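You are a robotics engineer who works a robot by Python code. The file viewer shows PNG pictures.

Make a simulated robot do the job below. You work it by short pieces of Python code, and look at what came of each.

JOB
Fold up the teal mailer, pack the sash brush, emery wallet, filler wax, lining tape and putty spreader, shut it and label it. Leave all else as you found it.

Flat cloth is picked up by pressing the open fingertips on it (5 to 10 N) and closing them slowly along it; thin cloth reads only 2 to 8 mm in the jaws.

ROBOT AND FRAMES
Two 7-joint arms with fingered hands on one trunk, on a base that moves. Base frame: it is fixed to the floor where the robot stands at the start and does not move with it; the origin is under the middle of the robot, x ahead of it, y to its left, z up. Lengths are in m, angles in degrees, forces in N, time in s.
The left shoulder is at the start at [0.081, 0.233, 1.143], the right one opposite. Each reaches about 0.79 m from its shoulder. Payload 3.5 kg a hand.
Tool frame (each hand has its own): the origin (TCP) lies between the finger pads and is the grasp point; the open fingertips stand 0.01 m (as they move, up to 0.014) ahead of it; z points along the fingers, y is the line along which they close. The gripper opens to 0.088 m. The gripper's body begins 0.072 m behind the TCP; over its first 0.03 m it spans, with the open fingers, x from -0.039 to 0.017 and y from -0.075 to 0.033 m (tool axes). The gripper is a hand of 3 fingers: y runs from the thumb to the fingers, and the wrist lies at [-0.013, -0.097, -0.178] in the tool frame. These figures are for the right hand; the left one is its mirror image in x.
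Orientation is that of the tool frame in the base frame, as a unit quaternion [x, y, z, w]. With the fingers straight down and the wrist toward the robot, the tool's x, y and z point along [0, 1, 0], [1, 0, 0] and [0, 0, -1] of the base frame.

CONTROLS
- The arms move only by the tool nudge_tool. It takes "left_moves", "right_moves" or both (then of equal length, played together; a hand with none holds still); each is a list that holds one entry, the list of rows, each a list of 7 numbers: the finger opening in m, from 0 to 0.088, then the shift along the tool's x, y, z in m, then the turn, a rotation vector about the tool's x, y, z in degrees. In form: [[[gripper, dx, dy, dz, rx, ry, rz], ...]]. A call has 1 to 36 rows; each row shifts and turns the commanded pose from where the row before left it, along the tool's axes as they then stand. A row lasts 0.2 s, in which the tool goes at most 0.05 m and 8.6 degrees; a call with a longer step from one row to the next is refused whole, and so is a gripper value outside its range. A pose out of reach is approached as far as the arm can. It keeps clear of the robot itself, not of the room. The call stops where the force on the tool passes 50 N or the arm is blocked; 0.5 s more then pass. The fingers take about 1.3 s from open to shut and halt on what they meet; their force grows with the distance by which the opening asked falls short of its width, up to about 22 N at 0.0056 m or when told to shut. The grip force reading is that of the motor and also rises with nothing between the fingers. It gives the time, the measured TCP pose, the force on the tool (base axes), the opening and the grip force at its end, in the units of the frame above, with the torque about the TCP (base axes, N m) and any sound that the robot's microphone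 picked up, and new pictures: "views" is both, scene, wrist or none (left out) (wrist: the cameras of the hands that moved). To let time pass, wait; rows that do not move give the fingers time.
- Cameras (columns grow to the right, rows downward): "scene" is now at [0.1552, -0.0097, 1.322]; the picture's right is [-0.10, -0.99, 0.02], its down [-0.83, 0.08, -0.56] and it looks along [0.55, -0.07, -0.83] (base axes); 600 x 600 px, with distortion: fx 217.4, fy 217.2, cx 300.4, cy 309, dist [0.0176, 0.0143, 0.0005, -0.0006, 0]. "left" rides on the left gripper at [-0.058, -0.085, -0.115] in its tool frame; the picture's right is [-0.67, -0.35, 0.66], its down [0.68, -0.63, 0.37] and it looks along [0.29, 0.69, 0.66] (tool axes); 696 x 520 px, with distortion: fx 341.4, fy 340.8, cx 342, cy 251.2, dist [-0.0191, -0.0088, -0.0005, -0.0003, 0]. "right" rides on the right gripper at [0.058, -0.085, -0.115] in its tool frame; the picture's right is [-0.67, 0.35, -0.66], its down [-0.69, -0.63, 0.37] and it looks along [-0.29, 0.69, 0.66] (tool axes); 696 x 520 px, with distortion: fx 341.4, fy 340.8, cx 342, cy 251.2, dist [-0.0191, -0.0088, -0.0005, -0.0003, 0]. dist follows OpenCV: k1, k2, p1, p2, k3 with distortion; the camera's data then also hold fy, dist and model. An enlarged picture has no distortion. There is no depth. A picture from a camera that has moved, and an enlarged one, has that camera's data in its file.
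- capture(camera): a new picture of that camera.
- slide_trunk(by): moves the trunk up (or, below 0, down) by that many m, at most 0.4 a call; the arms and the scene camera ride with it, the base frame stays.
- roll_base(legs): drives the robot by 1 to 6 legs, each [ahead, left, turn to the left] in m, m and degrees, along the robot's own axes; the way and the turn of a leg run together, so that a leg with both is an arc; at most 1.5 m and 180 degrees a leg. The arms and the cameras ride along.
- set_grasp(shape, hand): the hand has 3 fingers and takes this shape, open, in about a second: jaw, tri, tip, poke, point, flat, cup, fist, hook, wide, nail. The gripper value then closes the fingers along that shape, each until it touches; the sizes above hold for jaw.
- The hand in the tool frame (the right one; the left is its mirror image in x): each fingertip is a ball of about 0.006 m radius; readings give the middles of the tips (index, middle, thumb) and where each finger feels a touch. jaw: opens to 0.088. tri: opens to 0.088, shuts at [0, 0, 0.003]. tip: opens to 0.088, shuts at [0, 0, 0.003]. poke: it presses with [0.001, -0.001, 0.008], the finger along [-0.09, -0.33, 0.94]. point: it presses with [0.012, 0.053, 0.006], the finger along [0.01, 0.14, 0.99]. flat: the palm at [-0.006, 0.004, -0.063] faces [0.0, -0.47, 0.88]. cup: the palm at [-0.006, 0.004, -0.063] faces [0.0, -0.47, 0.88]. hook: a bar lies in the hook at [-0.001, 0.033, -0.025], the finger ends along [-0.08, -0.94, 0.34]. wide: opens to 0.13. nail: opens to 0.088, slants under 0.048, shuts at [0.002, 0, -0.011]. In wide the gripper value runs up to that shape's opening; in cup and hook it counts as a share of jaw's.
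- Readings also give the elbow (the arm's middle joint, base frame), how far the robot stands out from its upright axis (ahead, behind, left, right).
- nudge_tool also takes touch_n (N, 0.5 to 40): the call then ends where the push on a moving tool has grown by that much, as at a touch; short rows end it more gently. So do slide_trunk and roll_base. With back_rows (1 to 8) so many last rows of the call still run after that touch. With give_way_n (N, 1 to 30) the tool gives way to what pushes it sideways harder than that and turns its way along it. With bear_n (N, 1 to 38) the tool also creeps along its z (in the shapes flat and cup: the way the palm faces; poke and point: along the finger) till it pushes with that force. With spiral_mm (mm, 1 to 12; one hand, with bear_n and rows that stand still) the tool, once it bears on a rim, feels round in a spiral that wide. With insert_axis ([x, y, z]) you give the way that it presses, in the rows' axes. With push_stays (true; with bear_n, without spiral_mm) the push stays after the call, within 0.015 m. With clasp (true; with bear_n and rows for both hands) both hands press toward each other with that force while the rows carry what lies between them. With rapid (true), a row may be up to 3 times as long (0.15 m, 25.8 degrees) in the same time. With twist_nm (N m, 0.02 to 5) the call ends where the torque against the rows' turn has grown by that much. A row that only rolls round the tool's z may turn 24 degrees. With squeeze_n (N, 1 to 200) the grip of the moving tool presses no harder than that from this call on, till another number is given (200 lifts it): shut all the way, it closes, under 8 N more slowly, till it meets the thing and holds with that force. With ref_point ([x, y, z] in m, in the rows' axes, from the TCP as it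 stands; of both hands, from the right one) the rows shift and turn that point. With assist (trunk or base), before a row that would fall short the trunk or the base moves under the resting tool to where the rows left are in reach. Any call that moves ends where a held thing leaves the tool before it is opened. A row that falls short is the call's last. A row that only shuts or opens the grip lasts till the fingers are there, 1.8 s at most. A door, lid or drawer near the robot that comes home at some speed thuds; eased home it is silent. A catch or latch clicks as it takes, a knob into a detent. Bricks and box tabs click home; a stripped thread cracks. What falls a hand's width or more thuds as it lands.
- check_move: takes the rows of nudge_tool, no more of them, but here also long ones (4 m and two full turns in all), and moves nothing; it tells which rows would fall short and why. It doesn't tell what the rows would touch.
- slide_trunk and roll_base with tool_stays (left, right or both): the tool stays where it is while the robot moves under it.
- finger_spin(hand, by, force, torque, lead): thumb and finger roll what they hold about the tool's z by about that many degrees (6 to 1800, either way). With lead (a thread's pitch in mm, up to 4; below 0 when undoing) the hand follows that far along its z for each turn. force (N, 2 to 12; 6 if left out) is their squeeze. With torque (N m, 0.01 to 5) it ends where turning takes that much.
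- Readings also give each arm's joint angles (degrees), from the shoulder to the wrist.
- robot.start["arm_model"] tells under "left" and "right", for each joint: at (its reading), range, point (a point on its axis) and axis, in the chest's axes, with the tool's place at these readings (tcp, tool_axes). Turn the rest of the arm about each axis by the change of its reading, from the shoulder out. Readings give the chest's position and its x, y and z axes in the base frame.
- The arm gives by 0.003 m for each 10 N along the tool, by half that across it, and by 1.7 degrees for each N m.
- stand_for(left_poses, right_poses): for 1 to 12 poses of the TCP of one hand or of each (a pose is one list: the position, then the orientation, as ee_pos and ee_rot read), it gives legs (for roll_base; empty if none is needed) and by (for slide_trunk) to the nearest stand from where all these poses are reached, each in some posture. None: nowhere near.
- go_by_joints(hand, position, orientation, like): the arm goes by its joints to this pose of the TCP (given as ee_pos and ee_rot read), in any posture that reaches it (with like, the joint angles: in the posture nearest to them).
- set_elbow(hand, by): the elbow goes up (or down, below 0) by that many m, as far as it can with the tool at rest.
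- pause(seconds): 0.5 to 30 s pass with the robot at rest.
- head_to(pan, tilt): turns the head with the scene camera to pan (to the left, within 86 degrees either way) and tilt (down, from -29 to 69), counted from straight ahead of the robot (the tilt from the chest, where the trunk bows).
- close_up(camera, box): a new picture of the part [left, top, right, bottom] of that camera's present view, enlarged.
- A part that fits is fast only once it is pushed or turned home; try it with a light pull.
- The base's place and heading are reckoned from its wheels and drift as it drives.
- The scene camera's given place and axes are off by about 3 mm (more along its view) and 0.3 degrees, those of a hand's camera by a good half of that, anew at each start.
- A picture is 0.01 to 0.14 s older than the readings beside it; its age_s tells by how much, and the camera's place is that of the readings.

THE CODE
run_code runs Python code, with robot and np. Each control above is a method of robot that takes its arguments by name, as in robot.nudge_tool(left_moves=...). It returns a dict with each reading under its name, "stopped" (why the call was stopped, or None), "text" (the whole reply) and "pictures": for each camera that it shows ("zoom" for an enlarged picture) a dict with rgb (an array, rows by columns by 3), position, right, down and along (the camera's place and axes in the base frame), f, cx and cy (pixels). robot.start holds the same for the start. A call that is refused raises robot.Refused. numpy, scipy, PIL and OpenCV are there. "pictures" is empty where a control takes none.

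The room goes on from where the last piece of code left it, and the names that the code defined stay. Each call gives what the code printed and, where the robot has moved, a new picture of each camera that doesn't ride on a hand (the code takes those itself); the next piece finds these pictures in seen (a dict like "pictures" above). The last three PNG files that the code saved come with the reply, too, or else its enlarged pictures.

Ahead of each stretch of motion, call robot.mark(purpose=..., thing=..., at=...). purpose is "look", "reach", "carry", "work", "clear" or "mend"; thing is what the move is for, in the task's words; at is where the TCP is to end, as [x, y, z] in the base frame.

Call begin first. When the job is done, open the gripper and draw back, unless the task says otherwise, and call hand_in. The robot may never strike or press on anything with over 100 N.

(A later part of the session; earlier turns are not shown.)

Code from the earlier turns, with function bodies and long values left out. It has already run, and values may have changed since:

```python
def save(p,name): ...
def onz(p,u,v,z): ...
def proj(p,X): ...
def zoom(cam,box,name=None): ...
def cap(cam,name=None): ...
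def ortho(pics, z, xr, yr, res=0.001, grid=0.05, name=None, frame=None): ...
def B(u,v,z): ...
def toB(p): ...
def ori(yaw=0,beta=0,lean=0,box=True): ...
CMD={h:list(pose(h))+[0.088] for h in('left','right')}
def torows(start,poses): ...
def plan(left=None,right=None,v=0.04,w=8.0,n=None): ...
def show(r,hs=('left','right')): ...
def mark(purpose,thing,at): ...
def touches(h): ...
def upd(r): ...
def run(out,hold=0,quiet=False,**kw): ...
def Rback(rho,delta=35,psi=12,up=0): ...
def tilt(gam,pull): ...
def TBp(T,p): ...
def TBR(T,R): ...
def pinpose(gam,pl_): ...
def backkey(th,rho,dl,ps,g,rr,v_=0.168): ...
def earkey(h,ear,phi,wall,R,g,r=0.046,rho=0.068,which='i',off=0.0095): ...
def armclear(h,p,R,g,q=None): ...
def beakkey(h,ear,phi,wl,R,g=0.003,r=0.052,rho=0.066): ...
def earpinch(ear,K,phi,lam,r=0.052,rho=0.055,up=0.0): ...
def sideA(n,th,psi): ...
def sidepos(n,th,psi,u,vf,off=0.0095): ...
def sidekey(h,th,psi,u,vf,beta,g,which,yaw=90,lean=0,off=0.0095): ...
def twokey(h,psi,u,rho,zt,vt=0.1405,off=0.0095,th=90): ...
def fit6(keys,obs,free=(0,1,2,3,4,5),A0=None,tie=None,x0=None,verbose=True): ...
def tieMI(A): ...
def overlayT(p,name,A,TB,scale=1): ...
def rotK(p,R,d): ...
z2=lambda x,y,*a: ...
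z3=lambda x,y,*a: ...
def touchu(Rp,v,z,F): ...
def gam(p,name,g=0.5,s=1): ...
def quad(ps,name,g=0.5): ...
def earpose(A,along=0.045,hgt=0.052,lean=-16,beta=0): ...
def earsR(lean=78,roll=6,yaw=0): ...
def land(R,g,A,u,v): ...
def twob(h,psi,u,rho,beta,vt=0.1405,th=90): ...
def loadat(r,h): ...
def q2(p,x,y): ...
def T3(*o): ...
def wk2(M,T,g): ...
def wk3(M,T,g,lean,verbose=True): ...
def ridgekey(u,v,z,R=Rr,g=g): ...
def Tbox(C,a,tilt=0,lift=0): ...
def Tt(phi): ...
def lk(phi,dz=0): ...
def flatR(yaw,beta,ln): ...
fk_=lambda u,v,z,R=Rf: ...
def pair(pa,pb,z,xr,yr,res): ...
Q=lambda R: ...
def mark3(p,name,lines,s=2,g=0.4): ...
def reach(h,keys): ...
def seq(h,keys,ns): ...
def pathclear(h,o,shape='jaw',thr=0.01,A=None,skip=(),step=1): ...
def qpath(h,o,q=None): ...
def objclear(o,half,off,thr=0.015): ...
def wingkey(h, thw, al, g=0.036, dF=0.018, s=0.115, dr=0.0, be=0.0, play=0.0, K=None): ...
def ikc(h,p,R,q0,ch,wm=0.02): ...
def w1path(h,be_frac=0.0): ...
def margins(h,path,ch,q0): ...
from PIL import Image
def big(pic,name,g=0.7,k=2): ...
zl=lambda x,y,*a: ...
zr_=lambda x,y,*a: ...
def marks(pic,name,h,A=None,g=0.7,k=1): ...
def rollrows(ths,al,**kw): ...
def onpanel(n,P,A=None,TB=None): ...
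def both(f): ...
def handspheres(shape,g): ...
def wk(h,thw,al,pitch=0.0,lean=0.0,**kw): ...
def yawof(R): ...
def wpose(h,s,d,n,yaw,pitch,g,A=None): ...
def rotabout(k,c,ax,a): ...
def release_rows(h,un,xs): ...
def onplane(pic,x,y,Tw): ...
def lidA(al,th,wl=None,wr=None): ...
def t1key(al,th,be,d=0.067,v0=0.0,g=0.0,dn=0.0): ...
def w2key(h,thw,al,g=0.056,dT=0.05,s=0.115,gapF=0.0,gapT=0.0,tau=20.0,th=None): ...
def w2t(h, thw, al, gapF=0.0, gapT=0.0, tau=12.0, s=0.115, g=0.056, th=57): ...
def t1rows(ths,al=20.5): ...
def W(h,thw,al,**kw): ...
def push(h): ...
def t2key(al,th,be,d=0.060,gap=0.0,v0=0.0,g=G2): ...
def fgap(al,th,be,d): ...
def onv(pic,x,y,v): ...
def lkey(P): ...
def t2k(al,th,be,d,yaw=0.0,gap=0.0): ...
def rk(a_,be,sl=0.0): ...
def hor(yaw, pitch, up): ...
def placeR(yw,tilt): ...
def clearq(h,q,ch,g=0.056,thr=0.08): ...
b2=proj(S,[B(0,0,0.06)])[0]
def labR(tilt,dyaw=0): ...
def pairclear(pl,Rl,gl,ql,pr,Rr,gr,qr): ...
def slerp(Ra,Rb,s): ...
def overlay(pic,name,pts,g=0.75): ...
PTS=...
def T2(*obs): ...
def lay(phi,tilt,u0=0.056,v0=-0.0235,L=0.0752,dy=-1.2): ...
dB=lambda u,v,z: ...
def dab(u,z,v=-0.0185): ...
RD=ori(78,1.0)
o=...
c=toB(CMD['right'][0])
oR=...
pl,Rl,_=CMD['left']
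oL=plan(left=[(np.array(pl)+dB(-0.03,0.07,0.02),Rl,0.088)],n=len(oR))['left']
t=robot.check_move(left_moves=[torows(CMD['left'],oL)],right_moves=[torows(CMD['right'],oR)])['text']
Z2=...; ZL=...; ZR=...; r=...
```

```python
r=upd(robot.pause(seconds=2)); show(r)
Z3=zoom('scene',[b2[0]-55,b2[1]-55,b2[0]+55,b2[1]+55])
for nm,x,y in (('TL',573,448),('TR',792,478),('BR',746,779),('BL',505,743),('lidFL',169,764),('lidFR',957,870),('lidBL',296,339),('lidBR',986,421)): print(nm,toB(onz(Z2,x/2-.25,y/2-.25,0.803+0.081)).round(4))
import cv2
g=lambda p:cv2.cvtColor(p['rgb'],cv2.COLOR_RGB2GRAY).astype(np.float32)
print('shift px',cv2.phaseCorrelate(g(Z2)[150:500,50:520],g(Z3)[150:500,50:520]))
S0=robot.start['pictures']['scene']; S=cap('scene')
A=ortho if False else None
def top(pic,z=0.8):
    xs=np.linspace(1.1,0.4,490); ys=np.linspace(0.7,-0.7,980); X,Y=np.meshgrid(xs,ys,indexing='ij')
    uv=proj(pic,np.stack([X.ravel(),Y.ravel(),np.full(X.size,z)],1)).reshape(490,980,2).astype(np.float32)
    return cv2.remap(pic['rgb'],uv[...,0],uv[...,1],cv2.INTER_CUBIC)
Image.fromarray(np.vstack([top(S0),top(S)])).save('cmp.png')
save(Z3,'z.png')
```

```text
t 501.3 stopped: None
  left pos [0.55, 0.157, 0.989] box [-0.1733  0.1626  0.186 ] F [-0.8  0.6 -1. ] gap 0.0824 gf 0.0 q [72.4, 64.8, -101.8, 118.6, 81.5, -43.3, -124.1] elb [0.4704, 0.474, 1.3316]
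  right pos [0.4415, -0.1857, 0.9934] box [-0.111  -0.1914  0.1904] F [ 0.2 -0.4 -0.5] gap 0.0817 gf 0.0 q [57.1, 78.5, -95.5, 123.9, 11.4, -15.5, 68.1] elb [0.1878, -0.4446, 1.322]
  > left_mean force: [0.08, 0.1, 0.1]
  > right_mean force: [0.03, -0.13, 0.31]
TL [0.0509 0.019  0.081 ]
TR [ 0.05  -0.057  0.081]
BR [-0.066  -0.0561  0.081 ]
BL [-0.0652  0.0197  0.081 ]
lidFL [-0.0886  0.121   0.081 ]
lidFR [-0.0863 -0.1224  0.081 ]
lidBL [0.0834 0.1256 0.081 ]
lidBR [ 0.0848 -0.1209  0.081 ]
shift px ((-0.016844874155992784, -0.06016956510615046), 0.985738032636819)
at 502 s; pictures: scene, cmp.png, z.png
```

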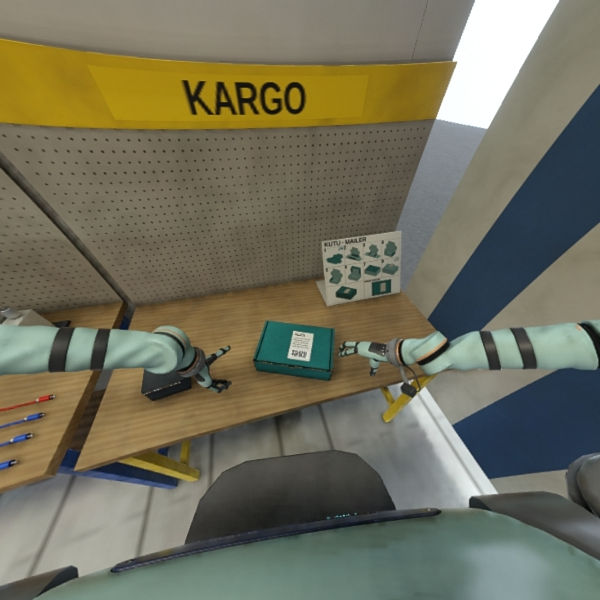

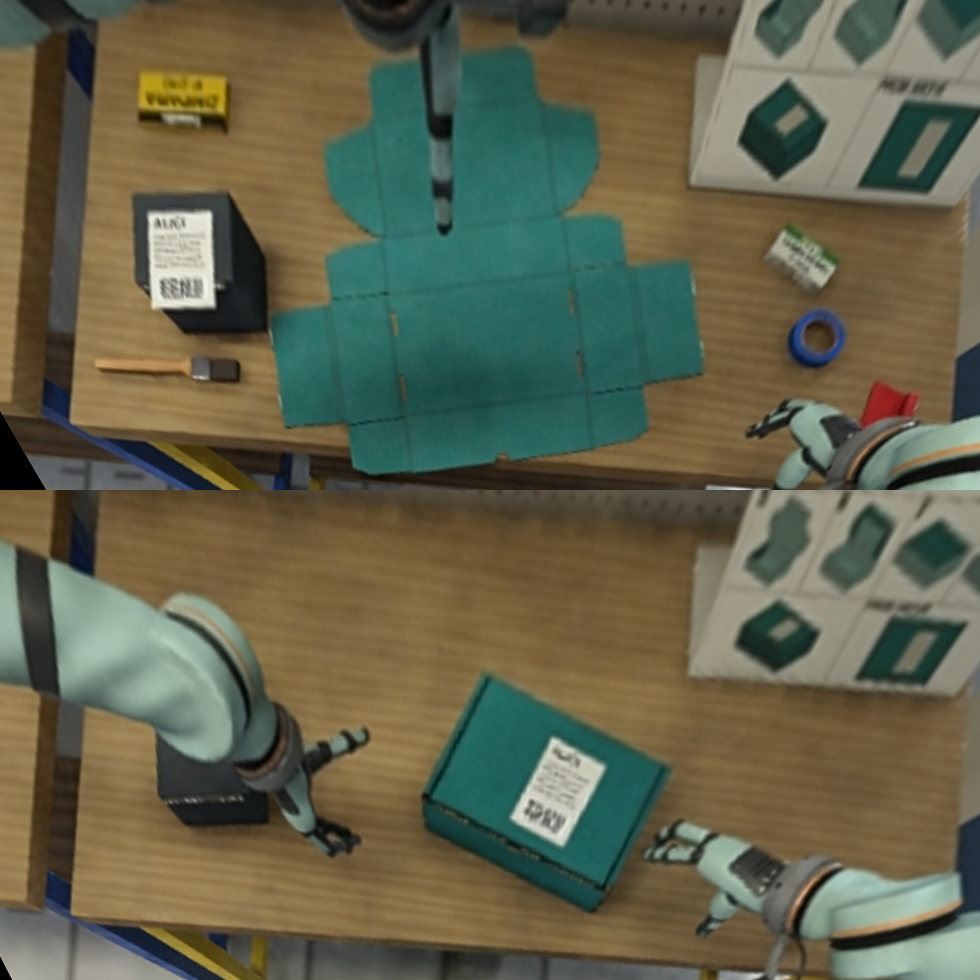

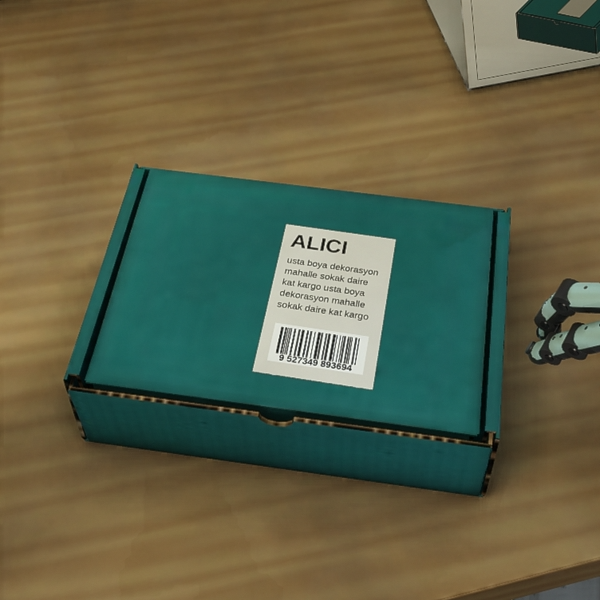

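Request:
hand_in()

```text
Handed in.
```

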